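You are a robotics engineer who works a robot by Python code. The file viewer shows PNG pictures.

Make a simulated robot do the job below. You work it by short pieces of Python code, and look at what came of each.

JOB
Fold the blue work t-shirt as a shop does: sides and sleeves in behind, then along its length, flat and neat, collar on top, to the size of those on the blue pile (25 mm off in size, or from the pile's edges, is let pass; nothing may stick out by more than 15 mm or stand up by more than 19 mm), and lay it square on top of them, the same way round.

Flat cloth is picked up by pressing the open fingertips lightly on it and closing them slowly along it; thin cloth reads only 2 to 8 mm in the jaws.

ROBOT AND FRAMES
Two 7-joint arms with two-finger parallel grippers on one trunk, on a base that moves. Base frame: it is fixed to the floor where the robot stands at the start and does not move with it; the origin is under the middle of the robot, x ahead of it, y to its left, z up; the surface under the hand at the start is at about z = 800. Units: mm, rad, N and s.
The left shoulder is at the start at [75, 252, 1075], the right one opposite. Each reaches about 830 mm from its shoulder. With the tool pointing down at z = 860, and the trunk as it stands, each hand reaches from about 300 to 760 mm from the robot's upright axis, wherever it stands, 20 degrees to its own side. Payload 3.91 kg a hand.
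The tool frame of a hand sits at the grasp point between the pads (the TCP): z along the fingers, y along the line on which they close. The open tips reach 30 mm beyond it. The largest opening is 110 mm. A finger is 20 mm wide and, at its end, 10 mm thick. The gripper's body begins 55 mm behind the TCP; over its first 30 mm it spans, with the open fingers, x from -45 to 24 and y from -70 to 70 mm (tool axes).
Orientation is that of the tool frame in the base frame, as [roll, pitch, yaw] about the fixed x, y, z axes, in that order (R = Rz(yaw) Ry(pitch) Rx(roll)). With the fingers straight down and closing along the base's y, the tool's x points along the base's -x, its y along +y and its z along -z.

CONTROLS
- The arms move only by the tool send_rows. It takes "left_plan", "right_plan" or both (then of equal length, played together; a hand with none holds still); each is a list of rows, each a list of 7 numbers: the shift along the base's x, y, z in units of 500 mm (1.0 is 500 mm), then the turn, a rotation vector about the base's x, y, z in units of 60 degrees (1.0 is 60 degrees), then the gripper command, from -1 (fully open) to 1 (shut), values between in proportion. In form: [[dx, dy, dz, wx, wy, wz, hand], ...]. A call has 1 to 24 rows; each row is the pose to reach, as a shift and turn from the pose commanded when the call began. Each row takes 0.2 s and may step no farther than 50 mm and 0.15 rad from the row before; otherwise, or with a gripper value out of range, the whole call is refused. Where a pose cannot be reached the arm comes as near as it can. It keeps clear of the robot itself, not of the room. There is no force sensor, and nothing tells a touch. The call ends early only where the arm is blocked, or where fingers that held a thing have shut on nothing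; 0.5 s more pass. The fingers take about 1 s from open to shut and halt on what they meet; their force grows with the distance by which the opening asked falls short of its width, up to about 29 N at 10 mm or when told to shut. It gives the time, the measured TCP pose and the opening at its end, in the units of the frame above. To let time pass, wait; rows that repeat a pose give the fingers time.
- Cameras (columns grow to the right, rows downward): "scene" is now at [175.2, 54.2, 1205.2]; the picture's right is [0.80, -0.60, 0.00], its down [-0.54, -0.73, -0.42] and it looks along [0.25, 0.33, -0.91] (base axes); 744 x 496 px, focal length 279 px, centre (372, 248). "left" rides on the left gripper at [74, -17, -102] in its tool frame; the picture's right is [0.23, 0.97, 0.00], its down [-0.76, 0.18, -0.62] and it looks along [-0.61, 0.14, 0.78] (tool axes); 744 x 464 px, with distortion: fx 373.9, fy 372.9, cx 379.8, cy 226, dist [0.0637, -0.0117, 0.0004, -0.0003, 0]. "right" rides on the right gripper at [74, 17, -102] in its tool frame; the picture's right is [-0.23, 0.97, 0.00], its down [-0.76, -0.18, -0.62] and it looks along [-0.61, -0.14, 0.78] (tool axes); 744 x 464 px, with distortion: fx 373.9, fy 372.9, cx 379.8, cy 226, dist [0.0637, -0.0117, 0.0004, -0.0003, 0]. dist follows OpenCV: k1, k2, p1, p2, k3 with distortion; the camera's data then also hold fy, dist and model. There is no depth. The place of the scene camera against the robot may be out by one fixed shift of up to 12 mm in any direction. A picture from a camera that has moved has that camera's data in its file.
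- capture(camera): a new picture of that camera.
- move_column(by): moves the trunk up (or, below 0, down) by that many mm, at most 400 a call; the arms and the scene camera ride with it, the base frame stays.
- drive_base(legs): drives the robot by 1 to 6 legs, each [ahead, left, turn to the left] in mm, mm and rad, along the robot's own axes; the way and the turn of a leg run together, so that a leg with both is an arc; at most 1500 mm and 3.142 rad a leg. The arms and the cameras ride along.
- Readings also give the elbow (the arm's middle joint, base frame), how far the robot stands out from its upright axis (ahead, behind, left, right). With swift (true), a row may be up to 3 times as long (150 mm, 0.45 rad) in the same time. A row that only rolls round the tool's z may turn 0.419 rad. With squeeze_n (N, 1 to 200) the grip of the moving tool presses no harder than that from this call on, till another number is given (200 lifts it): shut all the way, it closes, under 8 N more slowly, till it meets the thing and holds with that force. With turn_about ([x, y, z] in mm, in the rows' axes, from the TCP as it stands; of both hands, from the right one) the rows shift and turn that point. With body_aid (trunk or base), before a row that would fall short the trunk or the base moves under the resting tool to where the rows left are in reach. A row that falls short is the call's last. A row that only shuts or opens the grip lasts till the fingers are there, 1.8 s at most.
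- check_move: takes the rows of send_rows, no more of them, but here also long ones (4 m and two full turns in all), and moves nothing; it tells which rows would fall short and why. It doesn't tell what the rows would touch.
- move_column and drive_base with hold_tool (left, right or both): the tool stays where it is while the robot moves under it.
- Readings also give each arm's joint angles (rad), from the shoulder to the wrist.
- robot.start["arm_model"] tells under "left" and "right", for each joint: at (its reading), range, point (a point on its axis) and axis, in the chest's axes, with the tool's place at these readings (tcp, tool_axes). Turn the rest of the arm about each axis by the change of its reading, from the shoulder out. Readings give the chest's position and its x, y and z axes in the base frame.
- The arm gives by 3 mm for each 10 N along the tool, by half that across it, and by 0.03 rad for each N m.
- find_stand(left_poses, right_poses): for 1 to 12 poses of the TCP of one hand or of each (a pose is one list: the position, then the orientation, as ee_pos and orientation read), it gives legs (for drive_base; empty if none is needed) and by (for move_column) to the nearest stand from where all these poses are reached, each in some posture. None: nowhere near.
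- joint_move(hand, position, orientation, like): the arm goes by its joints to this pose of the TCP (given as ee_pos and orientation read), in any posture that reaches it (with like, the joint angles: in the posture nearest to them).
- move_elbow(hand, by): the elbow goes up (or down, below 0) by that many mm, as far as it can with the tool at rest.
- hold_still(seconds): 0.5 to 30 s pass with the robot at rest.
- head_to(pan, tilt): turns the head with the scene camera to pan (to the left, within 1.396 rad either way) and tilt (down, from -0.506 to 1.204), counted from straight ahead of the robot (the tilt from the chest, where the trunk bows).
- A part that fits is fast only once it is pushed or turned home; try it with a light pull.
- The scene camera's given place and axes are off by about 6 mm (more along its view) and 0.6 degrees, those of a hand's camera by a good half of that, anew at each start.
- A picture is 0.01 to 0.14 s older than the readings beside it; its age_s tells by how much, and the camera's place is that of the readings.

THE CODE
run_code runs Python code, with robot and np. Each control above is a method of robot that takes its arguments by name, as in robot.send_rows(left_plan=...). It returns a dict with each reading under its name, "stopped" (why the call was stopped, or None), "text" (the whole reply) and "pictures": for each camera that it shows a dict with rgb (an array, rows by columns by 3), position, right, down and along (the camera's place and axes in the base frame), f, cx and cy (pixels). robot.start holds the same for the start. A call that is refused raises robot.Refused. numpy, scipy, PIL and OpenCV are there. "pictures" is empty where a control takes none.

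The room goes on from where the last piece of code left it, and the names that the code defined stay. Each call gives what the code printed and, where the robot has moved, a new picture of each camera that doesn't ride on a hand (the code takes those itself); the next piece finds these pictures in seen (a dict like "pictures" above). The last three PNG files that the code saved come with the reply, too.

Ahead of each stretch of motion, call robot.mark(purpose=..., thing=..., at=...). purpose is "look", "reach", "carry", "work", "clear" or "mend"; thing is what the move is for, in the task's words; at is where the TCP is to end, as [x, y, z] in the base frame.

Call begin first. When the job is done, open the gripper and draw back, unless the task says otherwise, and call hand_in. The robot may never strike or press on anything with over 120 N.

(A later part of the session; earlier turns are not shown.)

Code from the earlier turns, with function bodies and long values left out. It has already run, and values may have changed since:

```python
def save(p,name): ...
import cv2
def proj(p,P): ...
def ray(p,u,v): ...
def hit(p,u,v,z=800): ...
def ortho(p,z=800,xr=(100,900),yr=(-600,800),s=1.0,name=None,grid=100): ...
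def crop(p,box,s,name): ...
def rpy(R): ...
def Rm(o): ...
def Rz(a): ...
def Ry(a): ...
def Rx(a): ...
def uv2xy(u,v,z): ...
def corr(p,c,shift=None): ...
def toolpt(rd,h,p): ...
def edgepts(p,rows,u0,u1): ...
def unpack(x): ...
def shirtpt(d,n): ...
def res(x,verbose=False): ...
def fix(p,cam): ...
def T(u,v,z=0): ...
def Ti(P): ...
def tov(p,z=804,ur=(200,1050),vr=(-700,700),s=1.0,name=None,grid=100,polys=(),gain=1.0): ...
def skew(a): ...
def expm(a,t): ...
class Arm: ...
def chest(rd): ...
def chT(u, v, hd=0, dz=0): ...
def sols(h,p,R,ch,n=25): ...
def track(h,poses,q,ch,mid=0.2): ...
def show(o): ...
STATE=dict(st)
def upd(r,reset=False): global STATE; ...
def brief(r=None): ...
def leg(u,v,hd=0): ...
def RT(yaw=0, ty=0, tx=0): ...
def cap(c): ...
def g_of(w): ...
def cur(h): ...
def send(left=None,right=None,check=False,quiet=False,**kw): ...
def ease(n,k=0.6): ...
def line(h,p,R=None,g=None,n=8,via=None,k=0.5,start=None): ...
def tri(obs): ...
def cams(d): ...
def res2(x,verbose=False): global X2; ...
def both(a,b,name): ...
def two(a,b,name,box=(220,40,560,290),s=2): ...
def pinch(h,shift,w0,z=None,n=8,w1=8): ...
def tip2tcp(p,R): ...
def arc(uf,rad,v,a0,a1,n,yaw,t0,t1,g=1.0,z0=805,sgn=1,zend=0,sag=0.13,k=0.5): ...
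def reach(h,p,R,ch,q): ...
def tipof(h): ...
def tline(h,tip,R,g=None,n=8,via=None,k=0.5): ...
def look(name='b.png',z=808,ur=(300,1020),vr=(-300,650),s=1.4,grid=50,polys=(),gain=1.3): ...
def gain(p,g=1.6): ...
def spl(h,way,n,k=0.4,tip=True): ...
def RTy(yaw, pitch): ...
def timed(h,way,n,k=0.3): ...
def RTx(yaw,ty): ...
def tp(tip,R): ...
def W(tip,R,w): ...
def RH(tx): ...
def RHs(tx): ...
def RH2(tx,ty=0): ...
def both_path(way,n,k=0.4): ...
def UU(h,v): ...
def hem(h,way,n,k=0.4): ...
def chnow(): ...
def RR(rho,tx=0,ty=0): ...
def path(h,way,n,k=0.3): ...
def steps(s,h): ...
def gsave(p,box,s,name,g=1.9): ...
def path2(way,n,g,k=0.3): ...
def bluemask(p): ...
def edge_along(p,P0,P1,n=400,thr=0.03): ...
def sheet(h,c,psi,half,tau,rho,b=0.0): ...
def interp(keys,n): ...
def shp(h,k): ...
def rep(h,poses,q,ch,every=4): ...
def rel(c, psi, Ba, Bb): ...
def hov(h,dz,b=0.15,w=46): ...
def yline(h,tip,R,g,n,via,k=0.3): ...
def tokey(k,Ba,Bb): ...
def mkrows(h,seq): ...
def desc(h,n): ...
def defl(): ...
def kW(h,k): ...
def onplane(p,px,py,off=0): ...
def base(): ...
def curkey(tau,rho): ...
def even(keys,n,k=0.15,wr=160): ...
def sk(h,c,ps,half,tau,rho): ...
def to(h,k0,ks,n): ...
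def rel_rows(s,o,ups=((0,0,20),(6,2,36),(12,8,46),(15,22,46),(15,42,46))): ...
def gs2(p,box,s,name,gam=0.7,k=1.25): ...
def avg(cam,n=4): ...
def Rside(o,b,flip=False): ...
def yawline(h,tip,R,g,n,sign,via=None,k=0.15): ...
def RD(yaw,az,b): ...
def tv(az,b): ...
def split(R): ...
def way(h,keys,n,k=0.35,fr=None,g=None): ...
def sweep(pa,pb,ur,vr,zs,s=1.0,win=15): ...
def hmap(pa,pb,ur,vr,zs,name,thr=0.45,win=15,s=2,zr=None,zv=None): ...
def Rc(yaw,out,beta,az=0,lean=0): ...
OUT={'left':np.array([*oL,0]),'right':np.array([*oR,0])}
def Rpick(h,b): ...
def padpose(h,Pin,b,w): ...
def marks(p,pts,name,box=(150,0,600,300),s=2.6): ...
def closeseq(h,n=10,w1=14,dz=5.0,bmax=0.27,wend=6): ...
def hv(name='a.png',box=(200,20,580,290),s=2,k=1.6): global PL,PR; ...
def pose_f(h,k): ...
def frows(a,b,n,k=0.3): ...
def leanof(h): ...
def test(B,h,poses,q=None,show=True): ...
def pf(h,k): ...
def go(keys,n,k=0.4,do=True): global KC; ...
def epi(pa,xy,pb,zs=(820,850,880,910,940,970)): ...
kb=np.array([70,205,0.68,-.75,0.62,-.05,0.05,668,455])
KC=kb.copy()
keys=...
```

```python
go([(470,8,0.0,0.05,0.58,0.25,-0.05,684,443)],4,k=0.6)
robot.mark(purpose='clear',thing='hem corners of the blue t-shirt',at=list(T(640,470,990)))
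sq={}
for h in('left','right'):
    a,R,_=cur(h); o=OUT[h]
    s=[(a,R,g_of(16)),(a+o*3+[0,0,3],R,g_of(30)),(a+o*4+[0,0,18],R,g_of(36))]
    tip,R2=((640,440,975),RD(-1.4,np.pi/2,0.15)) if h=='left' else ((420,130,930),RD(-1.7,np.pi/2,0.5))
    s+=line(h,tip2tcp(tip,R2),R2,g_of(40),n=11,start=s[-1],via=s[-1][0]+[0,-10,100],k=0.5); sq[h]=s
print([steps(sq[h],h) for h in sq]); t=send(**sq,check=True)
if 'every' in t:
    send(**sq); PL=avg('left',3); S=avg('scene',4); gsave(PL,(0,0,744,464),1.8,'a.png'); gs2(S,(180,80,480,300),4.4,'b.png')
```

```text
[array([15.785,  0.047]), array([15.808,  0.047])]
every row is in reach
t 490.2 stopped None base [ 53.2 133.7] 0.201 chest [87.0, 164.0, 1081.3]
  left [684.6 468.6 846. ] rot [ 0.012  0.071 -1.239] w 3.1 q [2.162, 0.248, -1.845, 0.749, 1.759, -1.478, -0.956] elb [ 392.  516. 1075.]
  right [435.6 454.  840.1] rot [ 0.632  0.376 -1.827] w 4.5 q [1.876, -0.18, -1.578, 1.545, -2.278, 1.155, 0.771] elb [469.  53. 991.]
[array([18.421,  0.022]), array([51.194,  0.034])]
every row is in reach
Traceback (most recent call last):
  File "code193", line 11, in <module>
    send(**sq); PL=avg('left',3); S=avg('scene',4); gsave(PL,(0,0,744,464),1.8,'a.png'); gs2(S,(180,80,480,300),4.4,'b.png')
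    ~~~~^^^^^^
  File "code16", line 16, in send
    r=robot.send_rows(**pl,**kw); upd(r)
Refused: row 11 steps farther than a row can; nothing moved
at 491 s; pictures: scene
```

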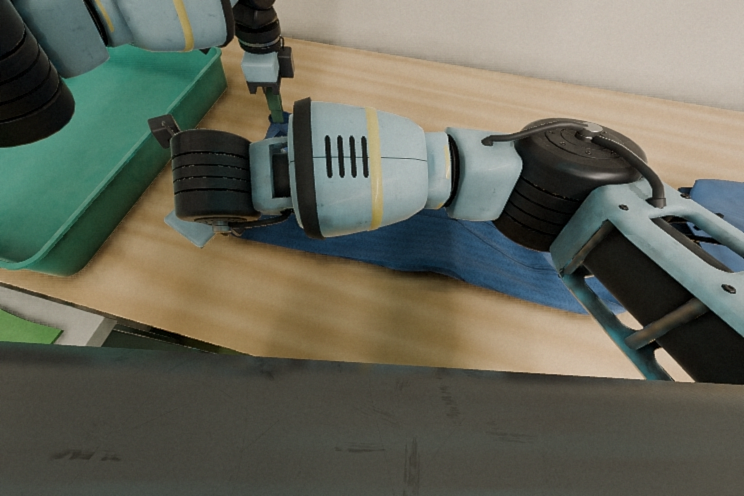

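```python
def run(sq,verbose=False,**kw):
    st={h:steps(sq[h],h) for h in sq}; t=robot.check_move(**{h+'_plan':mkrows(h,sq[h]) for h in sq})['text']
    ok='every' in t and all(x[0]<=50 and x[1]<=0.15 for x in st.values())
    if not ok: print('NOT RUN',st,t); return False
    send(**sq,**kw); return True
sq={}
for h in('left','right'):
    a,R,_=cur(h); o=OUT[h]
    s=[(a,R,g_of(16)),(a+o*3+[0,0,3],R,g_of(30)),(a+o*4+[0,0,18],R,g_of(36))]
    tip,R2=((640,440,975),RD(-1.4,np.pi/2,0.15)) if h=='left' else ((450,150,930),RD(-1.7,np.pi/2,0.5))
    s+=line(h,tip2tcp(tip,R2),R2,g_of(40),n=12,start=s[-1],via=s[-1][0]+[0,-40,100],k=0.4); sq[h]=s
if run(sq):
    PL=avg('left',3); S=avg('scene',4); gsave(PL,(0,0,744,464),1.8,'a.png'); gs2(S,(180,80,480,300),4.4,'b.png')
```

```text
t 495.2 stopped None base [ 53.2 133.8] 0.201 chest [87.6, 164.4, 1080.4]
  left [ 639.7  436.6 1004.2] rot [ 0.122  0.107 -1.397] w 38.5 q [2.477, 0.347, -1.826, 1.127, 1.796, -1.677, -0.866] elb [ 363.  542. 1174.]
  right [449.6 136.8 956.4] rot [ 0.378  0.423 -1.659] w 38.5 q [1.96, 0.763, -1.196, 2.334, -1.574, 1.347, 0.316] elb [ 475. -251. 1038.]
at 495 s; pictures: scene, a.png, b.png
```

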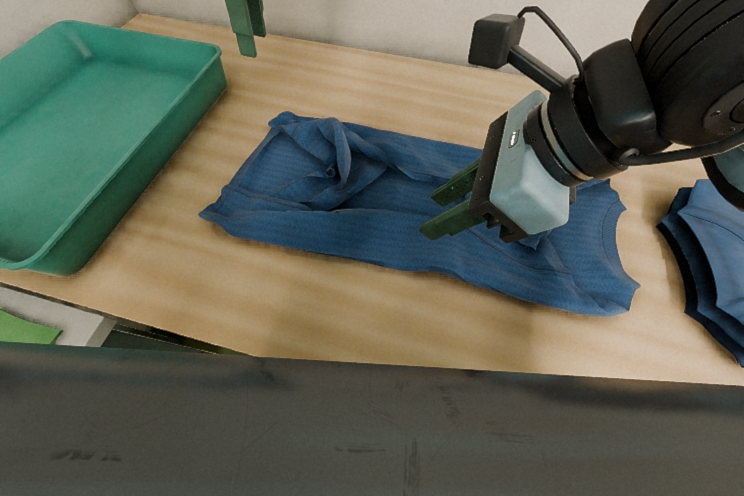

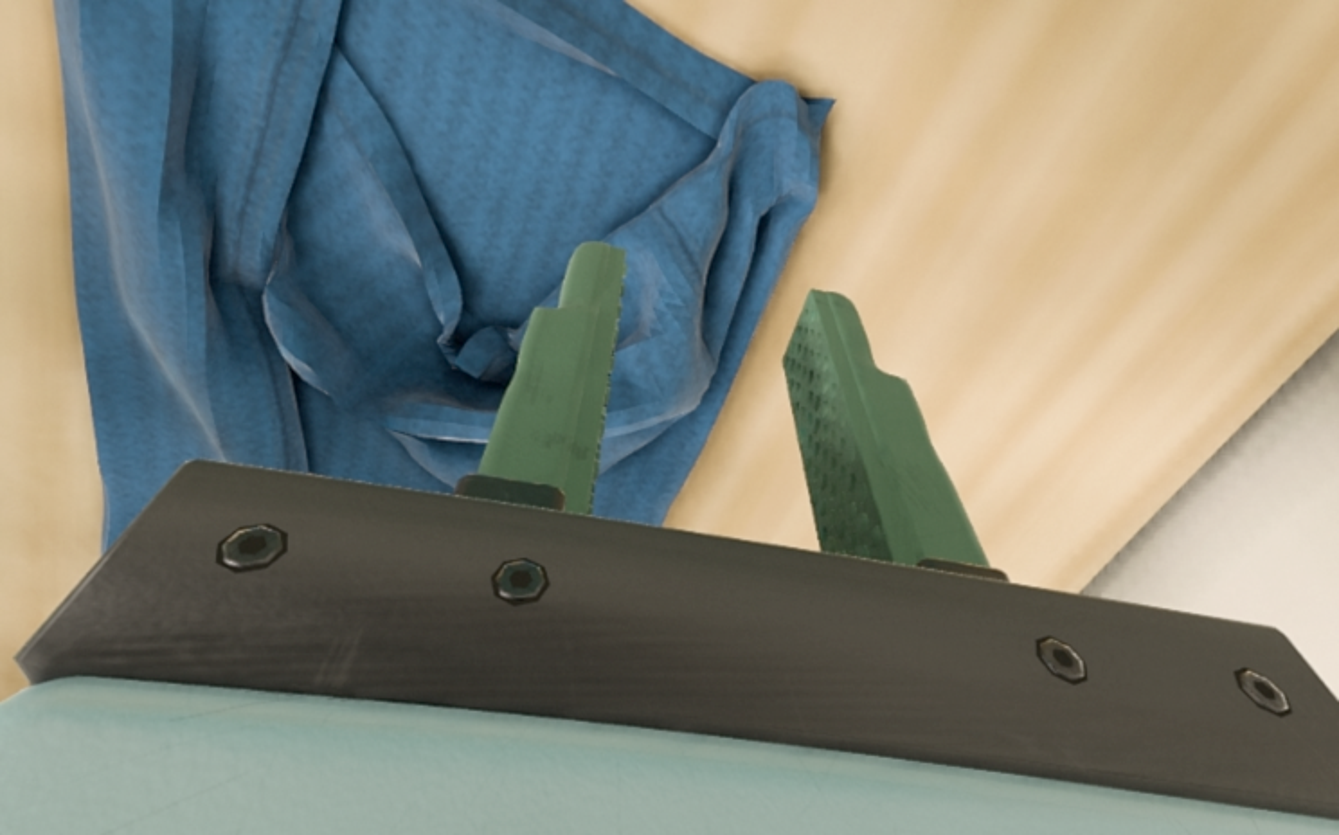

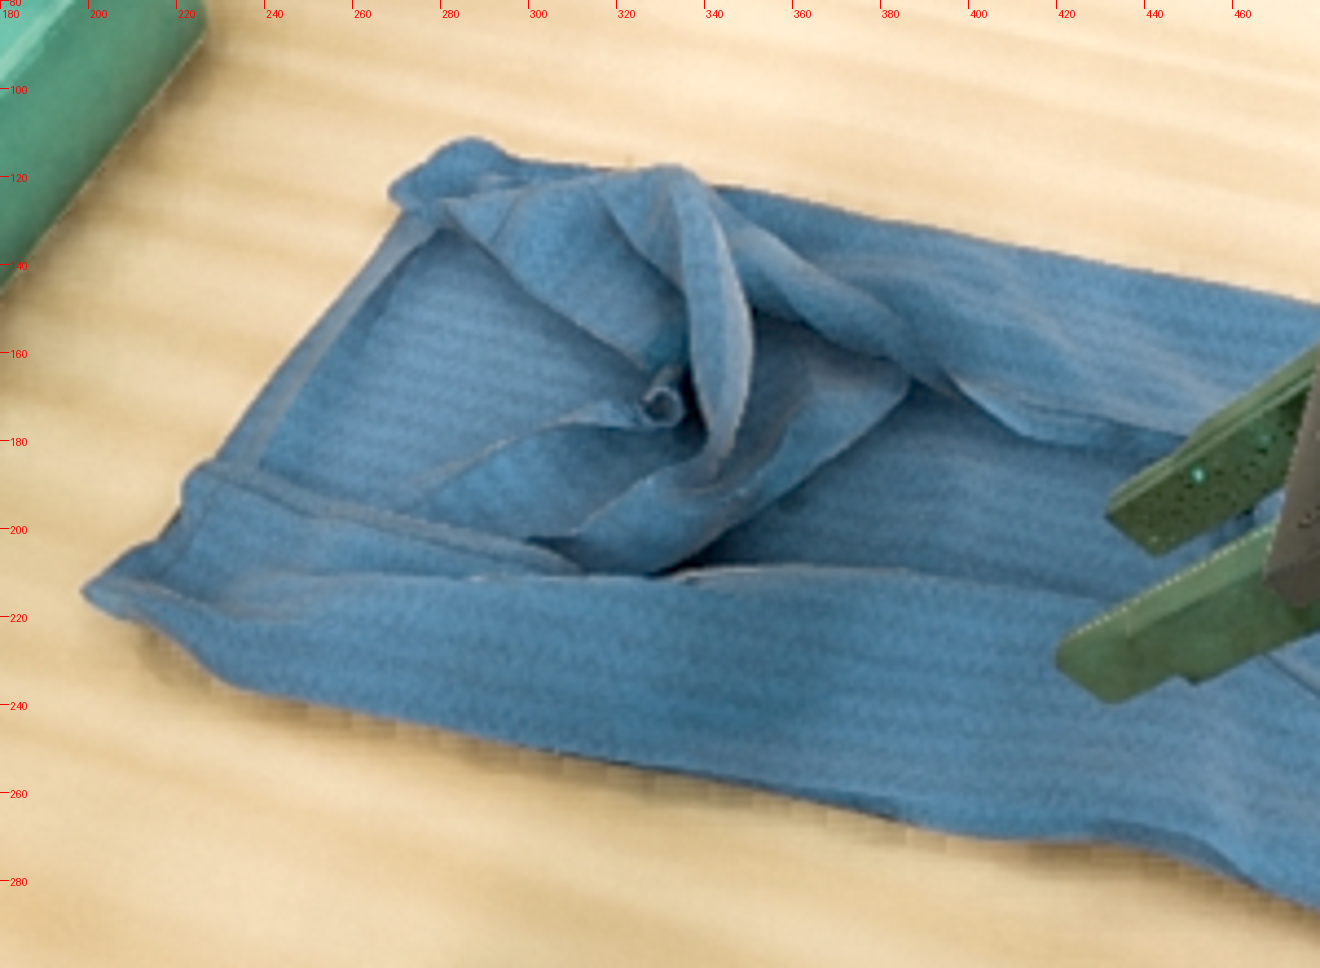

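```python
def sharp(p,k=1.2,s=2.0):
    a=p['rgb'].astype(np.float32); return dict(p,rgb=np.clip(a+k*(a-cv2.GaussianBlur(a,(0,0),s)),0,255).astype(np.uint8))
PL=avg('left',8); S=avg('scene',8)
gs2(sharp(PL),(220,20,480,280),4.5,'a.png'); gs2(sharp(S),(255,100,400,220),8,'b.png')
tov(S,z=812,ur=(380,780),vr=(100,560),s=2.6,name='c.png',grid=50,gain=1.7)
S14,PL14=S,PL
```

```text
at 495 s; pictures: a.png, b.png, c.png
```

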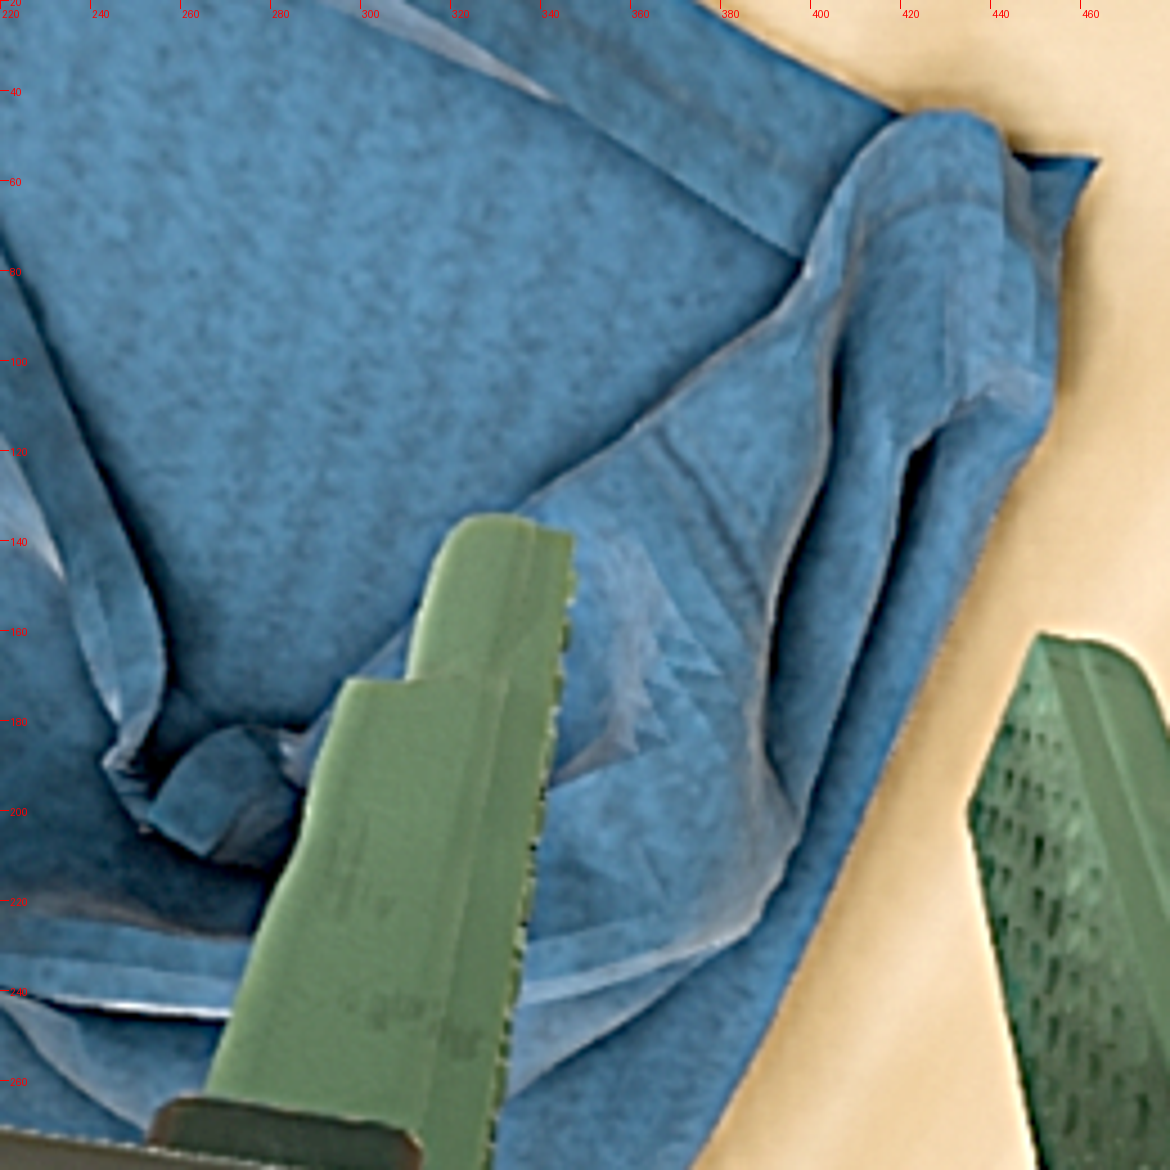

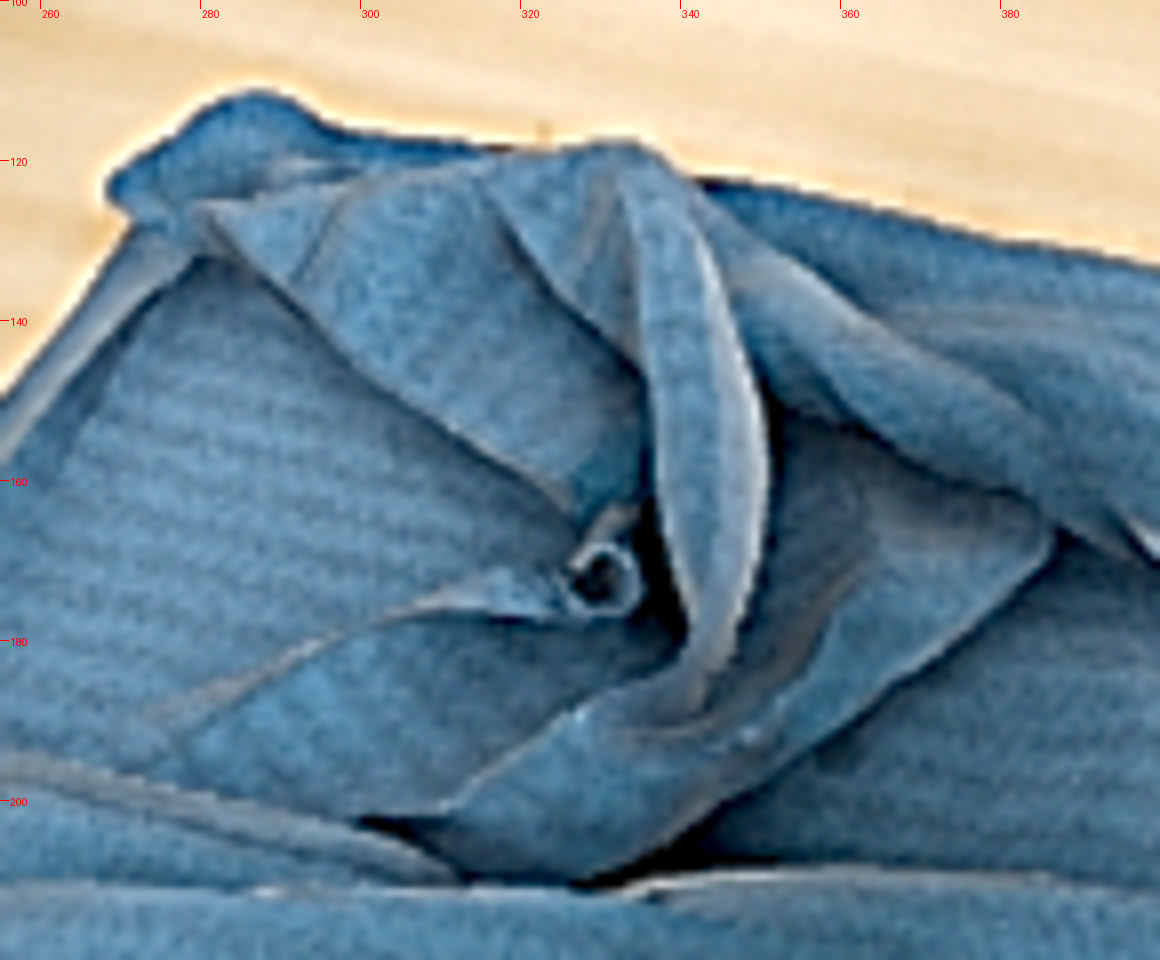

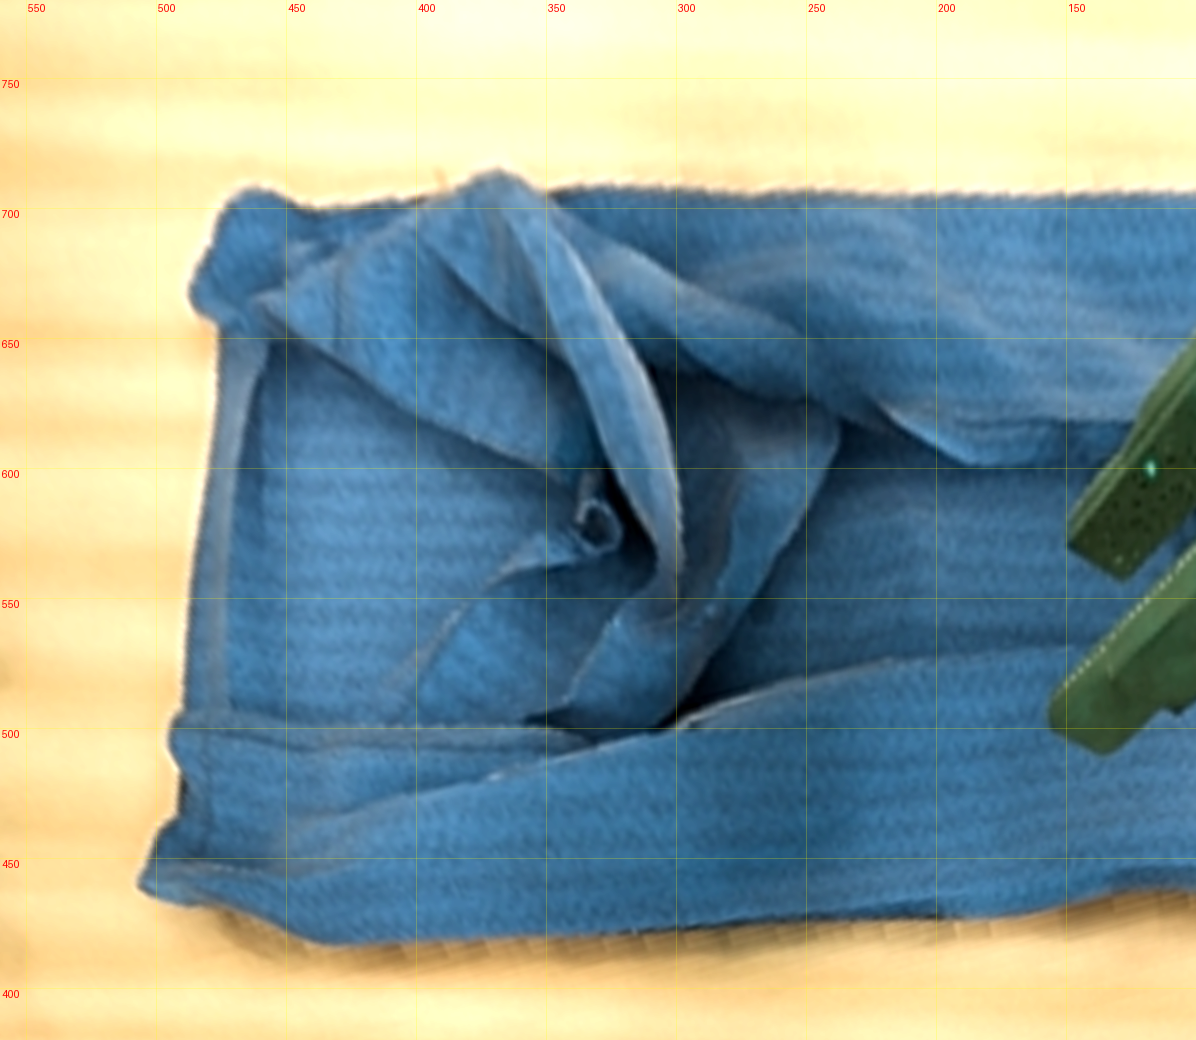

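```python
for nm,a,b in [('far seam end',(291,135),(364,114)),('far seam up',(299,124),(388,158)),('kink',(280.5,126),(398,82)),('curl',(326,168),(268,182)),('ridge top',(333,118),(392,215))]:
    print(nm,tri([(S,*a),(PL,*b)]))
Z,Cc=hmap(S,PL,(400,740),(260,520),np.arange(798,870,1.),'a.png',thr=0.4,s=3,win=10,zv=812)
gs2(sharp(S),(185,160,300,250),9,'b.png'); gs2(sharp(PL),(0,0,260,280),4,'c.png')
```

```text
far seam end (array([634.4, 422.3, 823.9]), [array([ 0.5, -0.3]), array([-0.6, -1.4])])
far seam up (array([656.7, 406.4, 838.8]), [array([ 3.3, -2.7]), array([-4.2, -9.4])])
kink (array([650.3, 451.3, 823.6]), [array([-0.2,  0.1]), array([0.2, 0.8])])
curl (array([581.3, 337.7, 816.4]), [array([ 0.2, -0.2]), array([-0.2, -0.5])])
ridge top (array([685. , 356. , 836.2]), [array([ 0.5, -0.5]), array([-0.6, -1.5])])
at 495 s; pictures: a.png, b.png, c.png
```

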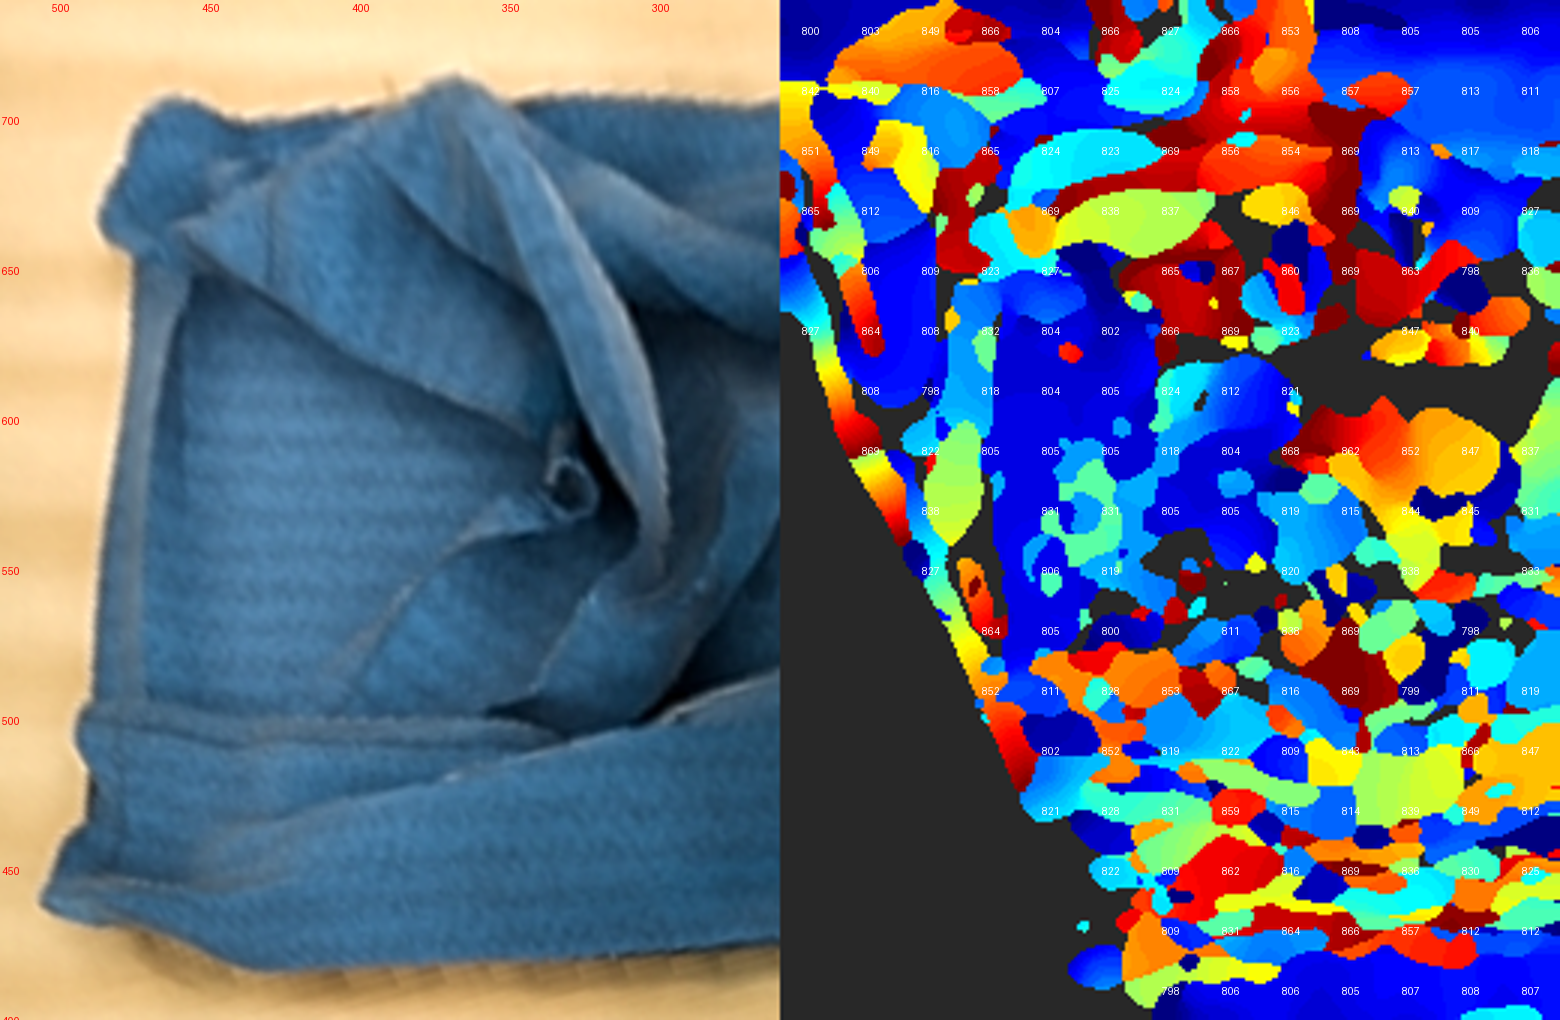

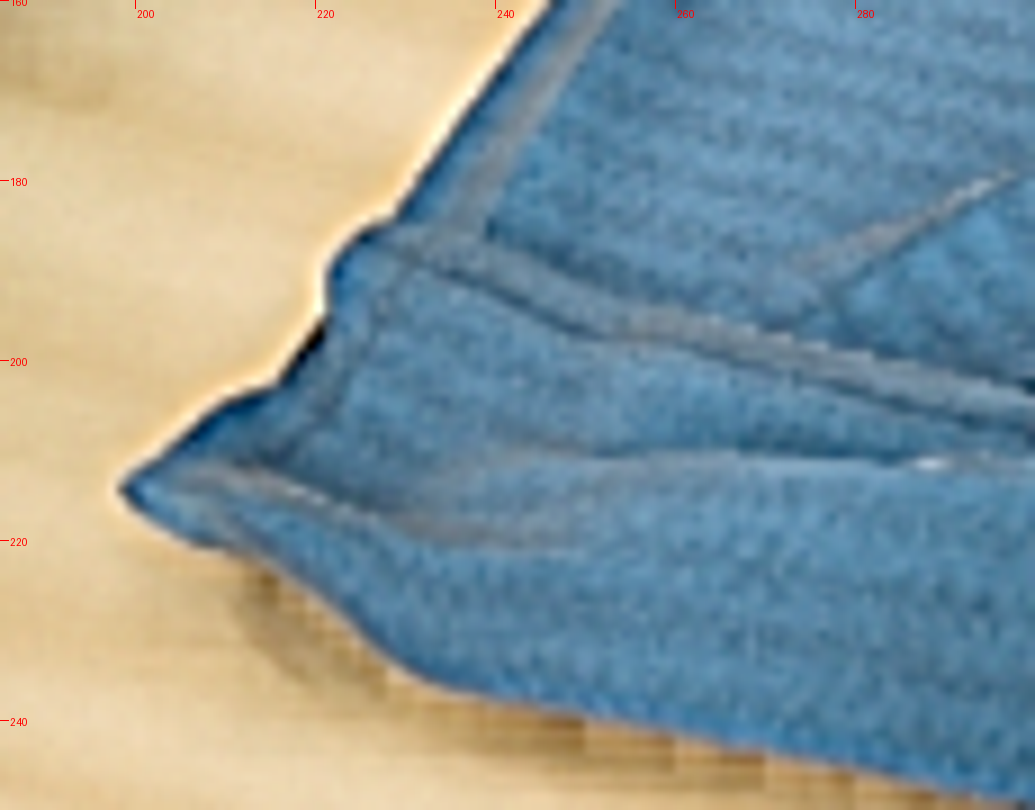

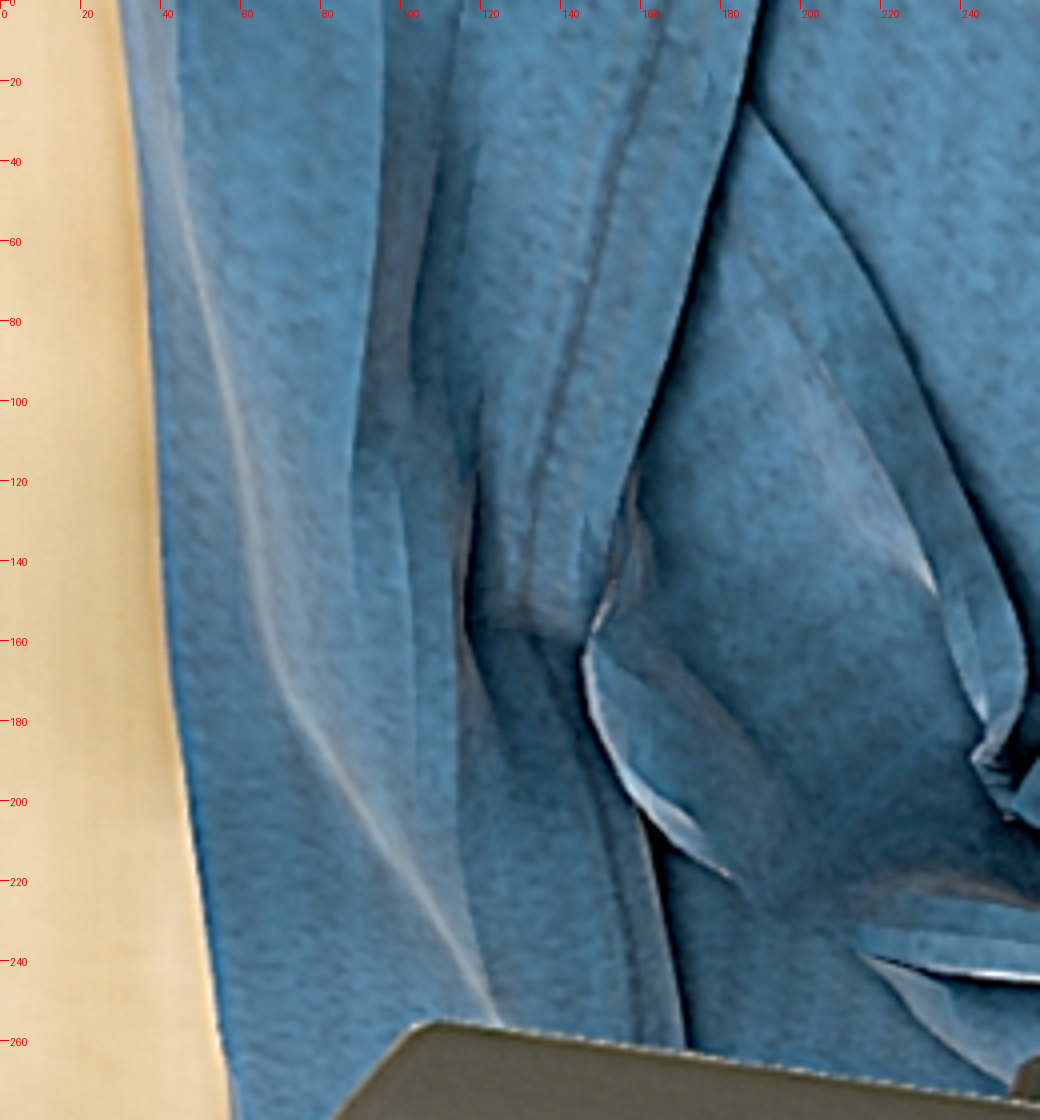

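```python
print({k:v for k,v in STATE.items() if 'out' in k or 'stand' in k or 'extent' in k})
robot.mark(purpose='mend',thing='hem of the blue t-shirt: reach its side seams',at=list(T(640,425,860)))
l=leg(62,134,0.37); print(l)
r=robot.drive_base(legs=[l],hold_tool='left'); print(r['stopped']); upd(r,True); brief()
print([tipof(h).round(0) for h in('left','right')])
```

```text
{"left joints allow a turn about the tool's z of": [2.094, -4.014], "right joints allow a turn about the tool's z of": [2.618, -3.316], 'stands out': [690.0, 310.0, 420.0, 540.0]}
[8.471005252692747, -2.268322522074092, 0.16900000000000004]
None
t 497.3 stopped None base [ 63.8 136.6] 0.368 chest [91.7, 175.1, 1081.1]
  left [ 639.8  437.2 1004.7] rot [ 0.124  0.106 -1.392] w 38.5 q [2.433, 0.051, -1.791, 0.846, 1.794, -1.688, -1.005] elb [ 348.  502. 1165.]
  right [453.4 203.5 956.1] rot [ 0.333  0.444 -1.495] w 38.5 q [1.958, 0.763, -1.196, 2.332, -1.574, 1.347, 0.314] elb [ 544. -174. 1038.]
[array([640., 442., 975.]), array([451., 218., 930.])]
at 497 s; pictures: scene
```

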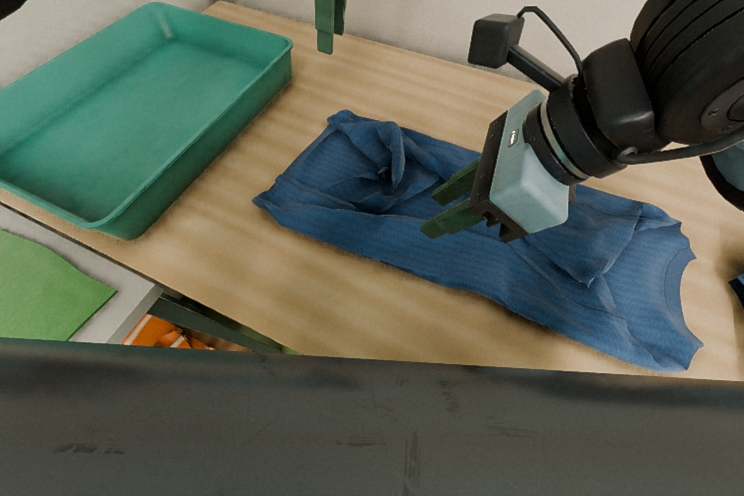

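```python
R=RD(-0.52,-0.52,0.3)
s=tline('left',(640,420,868),R,g_of(40),n=9,k=0.6)
if run({'left':s}):
    PL=avg('left',6); gs2(sharp(PL,0.8),(150,0,600,300),3,'a.png'); PL15=PL
    print(proj(PL,T(634,422,824)).round(0))
```

```text
t 499.6 stopped None base [ 63.8 136.6] 0.368 chest [91.9, 174.9, 1081.8]
  left [632.2 424.3 897.2] rot [-0.078 -0.29  -0.518] w 38.5 q [2.264, 0.349, -1.777, 1.323, 1.721, -1.155, 0.061] elb [ 312.  595. 1110.]
  right [453.5 203.3 956.1] rot [ 0.333  0.444 -1.495] w 38.5 q [1.955, 0.764, -1.197, 2.332, -1.578, 1.346, 0.314] elb [ 543. -174. 1039.]
[403.  88.]
at 500 s; pictures: scene, a.png
```

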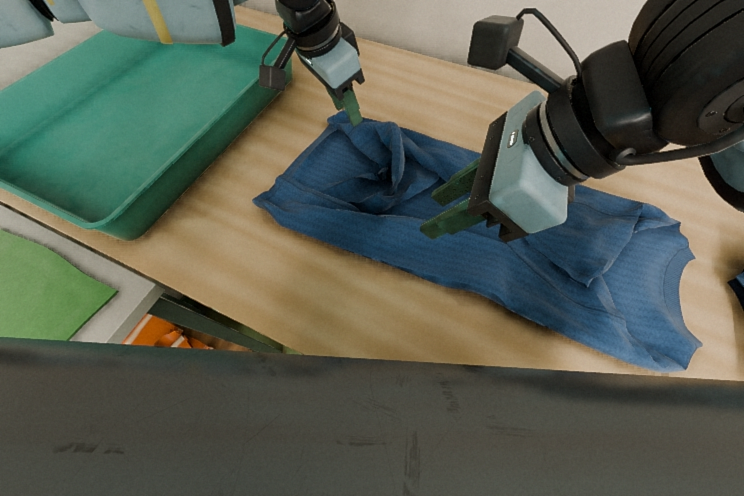

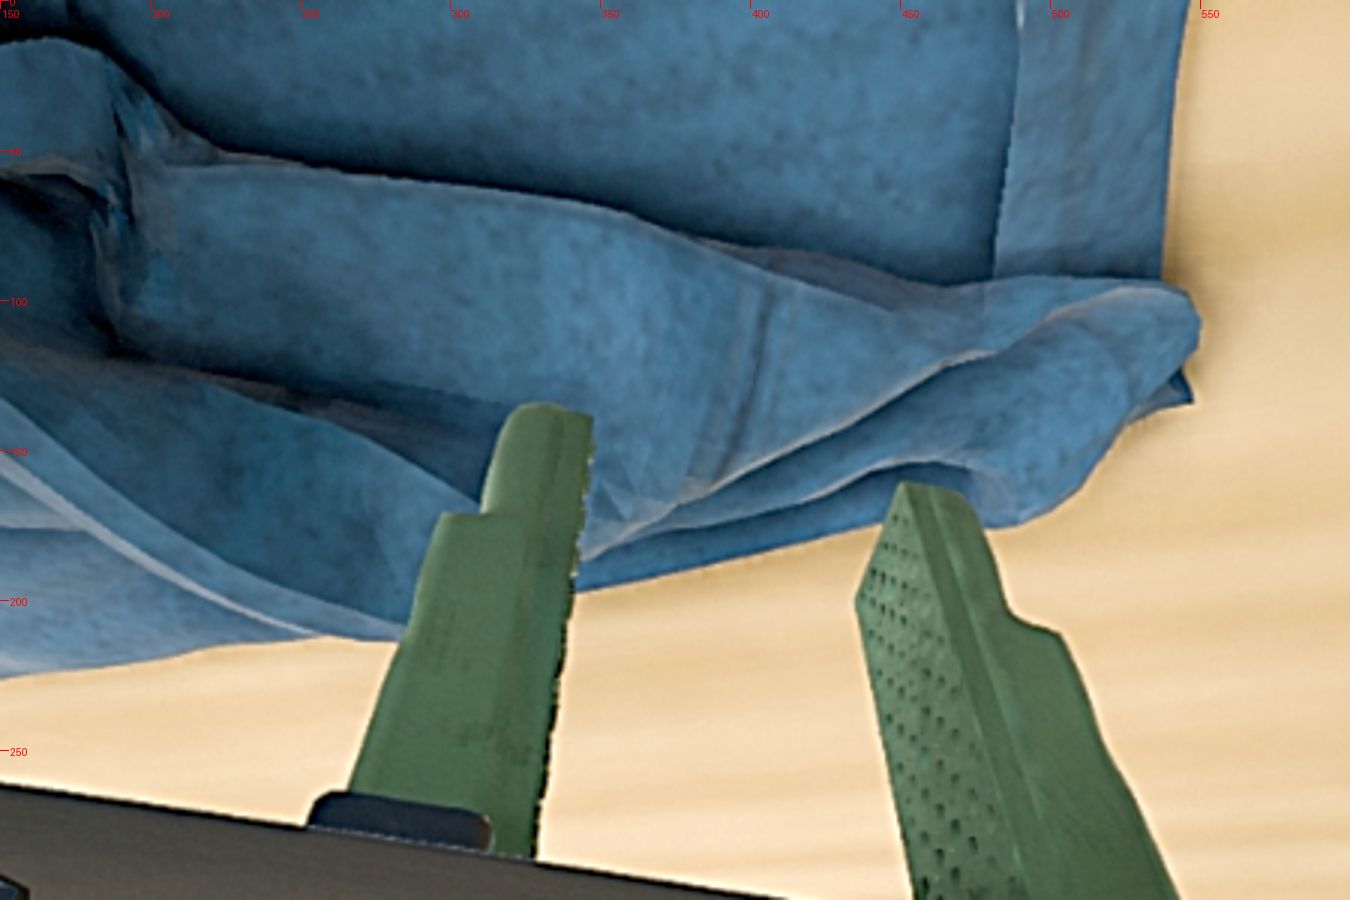

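```python
print(tri([(PL15,405,92),(PL14,364,114),(S14,291,135)]))
print(tri([(PL15,392,156),(PL14,388,158)]))
print(tri([(PL15,462,105),(PL14,396,82),(S14,280.5,126)]))
for x,z in(((360,73),820),((405,83),807),((440,90),807),((385,80),807),((482,60),808),((540,60),808)): print(x,Ti(hit(PL15,*x,z)).round(0))
```

```text
(array([634.7, 422.3, 824.3]), [array([-0.5, -2. ]), array([-0.1, -1.1]), array([ 0.5, -0.6])])
(array([663.1, 404.4, 835.3]), [array([-8.4,  3.3]), array([ 2.1, -5.6])])
(array([648.1, 448.8, 825.9]), [array([ 6.9, -1.3]), array([-1.7,  3.7]), array([0.3, 0.1])])
(360, 73) [624. 404. 820.]
(405, 83) [643. 420. 807.]
(440, 90) [651. 436. 807.]
(385, 80) [638. 411. 807.]
(482, 60) [640. 457. 808.]
(540, 60) [647. 481. 808.]
at 500 s; pictures: none, as the robot has not moved
```

```python
oF=np.array([-0.88,0.47,0]); oF/=np.linalg.norm(oF); yF=np.arctan2(oF[1],oF[0])-np.pi/2; print(yF)
RF=Rside(oF,0.1); cr=np.array([634.5,422.3,0])
c0=cr-oF*6+[0,0,811.5]
s=spl('left',[(c0+[0,0,45],RD(yF-0.25,-0.52,0.12),g_of(33)),(c0+[0,0,25],RF,g_of(32)),(c0,RF,g_of(32))],17,k=0.5)
if run({'left':s}):
    defl(); PL=avg('left',4); gs2(PL,(150,0,600,300),3,'a.png')
```

```text
1.0802493779679874
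t 503.5 stopped None base [ 63.8 136.6] 0.368 chest [92.0, 175.2, 1080.7]
  left [637.5 420.6 841.7] rot [-0.094 -0.056  1.076] w 32.5 q [2.244, 0.176, -1.937, 1.1, 1.838, -1.216, 1.573] elb [ 342.  547. 1099.]
  right [453.4 203.3 956.2] rot [ 0.333  0.444 -1.495] w 38.5 q [1.96, 0.764, -1.196, 2.332, -1.574, 1.347, 0.314] elb [ 544. -174. 1038.]
left defl [ 0.3 -0.3  0.3] pads [array([654.4, 411.4, 813.6]), array([626. , 426.7, 810.2])]
right defl [-0.  -0.2  0.1] pads [array([431.9, 216.5, 931. ]), array([470.3, 218.7, 928.8])]
at 504 s; pictures: scene, a.png
```

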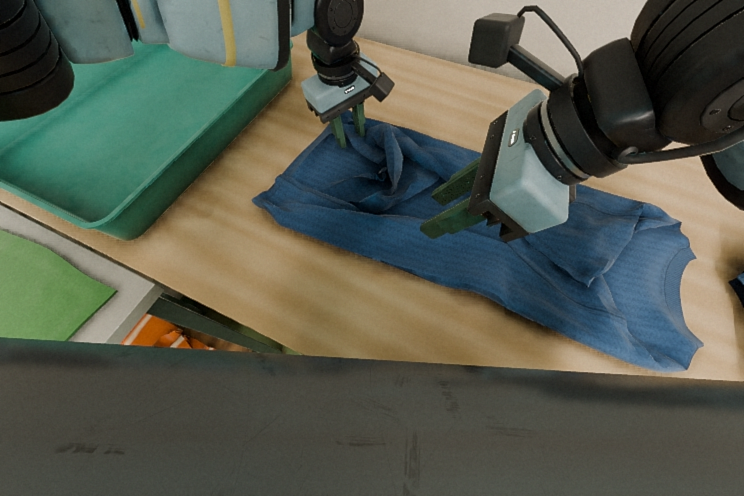

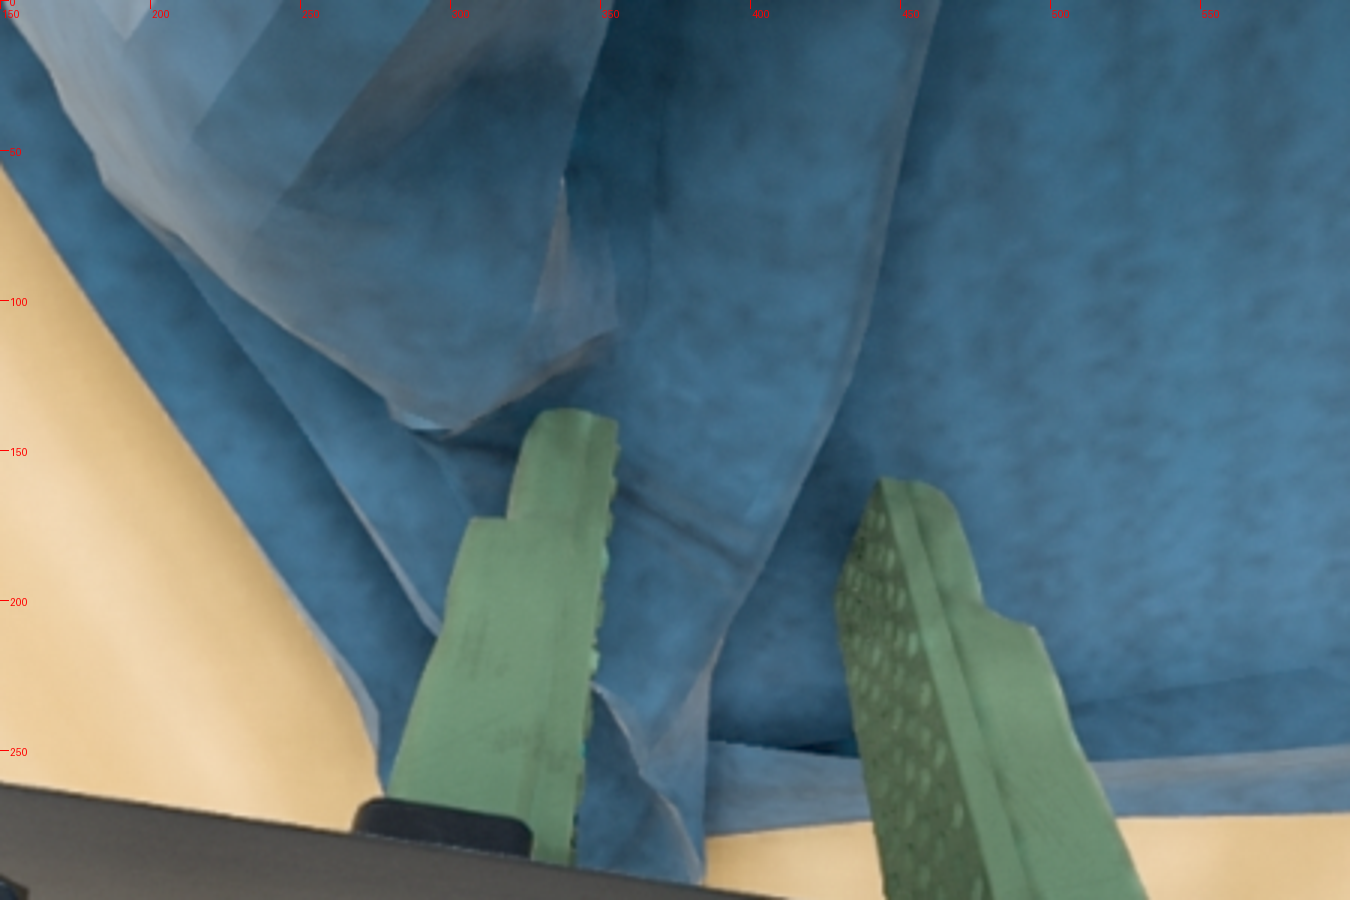

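```python
c1=cr-oF*8+[0,0,810.5]
s=[W(c0+(c1-c0)*i/5,RF,32-4*i) for i in range(1,6)]+[W(c1,RF,0)]*2
run({'left':s},quiet=True); print(STATE['left_grip_width']); PL=avg('left',3); gs2(PL,(200,50,550,300),3,'a.png')
```

```text
2.8
at 510 s; pictures: scene, a.png
```

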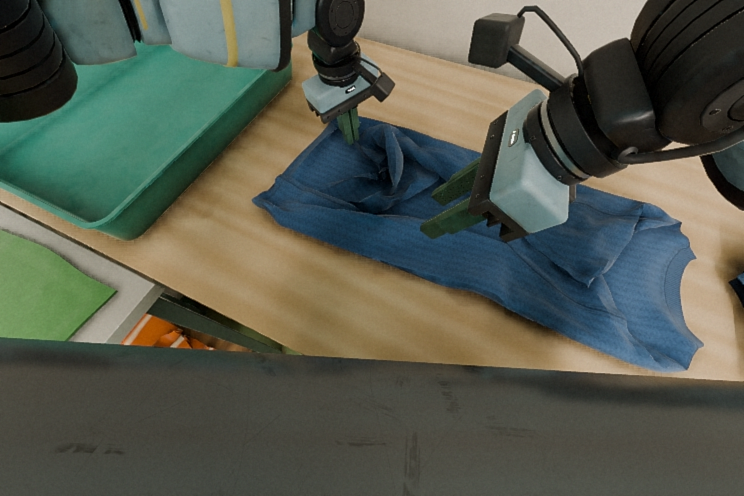

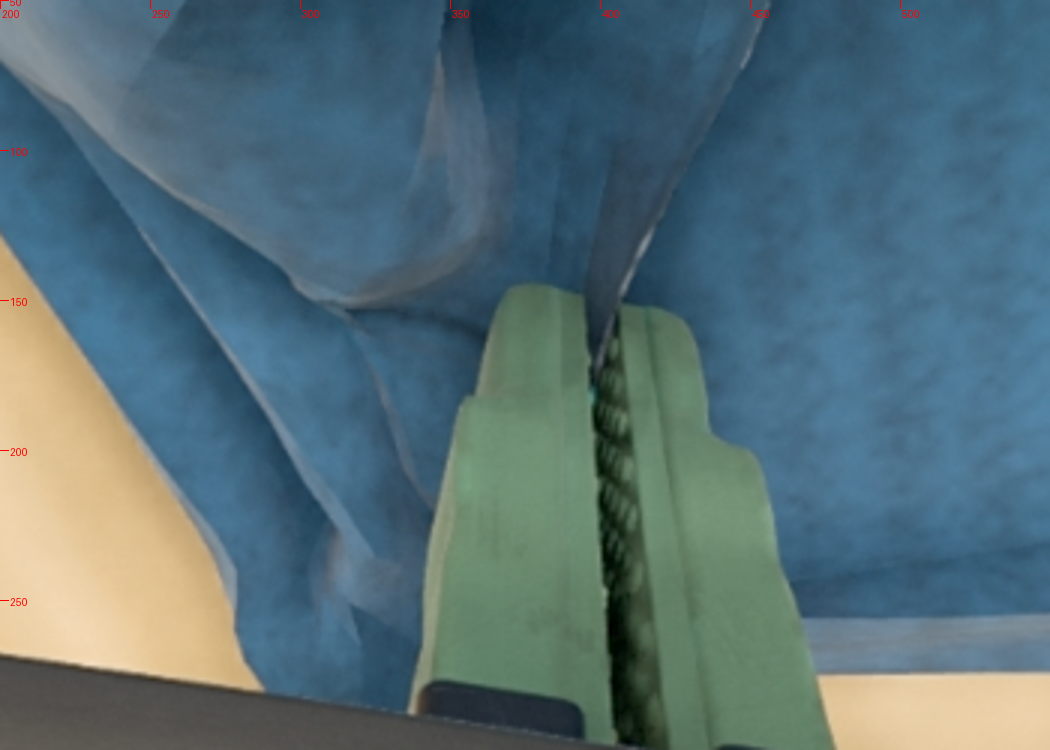

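```python
robot.mark(purpose='mend',thing='hem of the blue t-shirt: draw the far side seam out',at=list(T(735,450,905)))
sl=way('left',[((655,425,855),1.12,0,0.1),((700,440,885),1.2,0,0.3),((745,452,880),1.3,0,0.48)],14,k=0.5)
sr=tline('right',(498,478,868),RD(-1.57,np.pi/2,0.35),g_of(30),n=14,k=0.7,via=(470,400,940))
if run({'left':sl,'right':sr}):
    PL=avg('left',3); PR=avg('right',5); gsave(PL,(0,0,744,400),1.6,'a.png'); gs2(PR,(150,0,744,320),2.3,'b.png'); PR15=PR
```

```text
t 514.5 stopped None base [ 63.8 136.6] 0.368 chest [91.9, 174.9, 1081.6]
  left [730.6 451.7 906.9] rot [-0.31  -0.408  1.269] w 2.8 q [2.409, 0.059, -2.239, 0.911, 2.046, -0.824, 1.665] elb [ 349.  513. 1147.]
  right [497.8 467.3 896.4] rot [ 0.273  0.28  -1.547] w 29.4 q [2.025, -0.065, -1.426, 1.3, -1.756, 1.339, 0.148] elb [ 516.   95. 1043.]
at 515 s; pictures: scene, a.png, b.png
```

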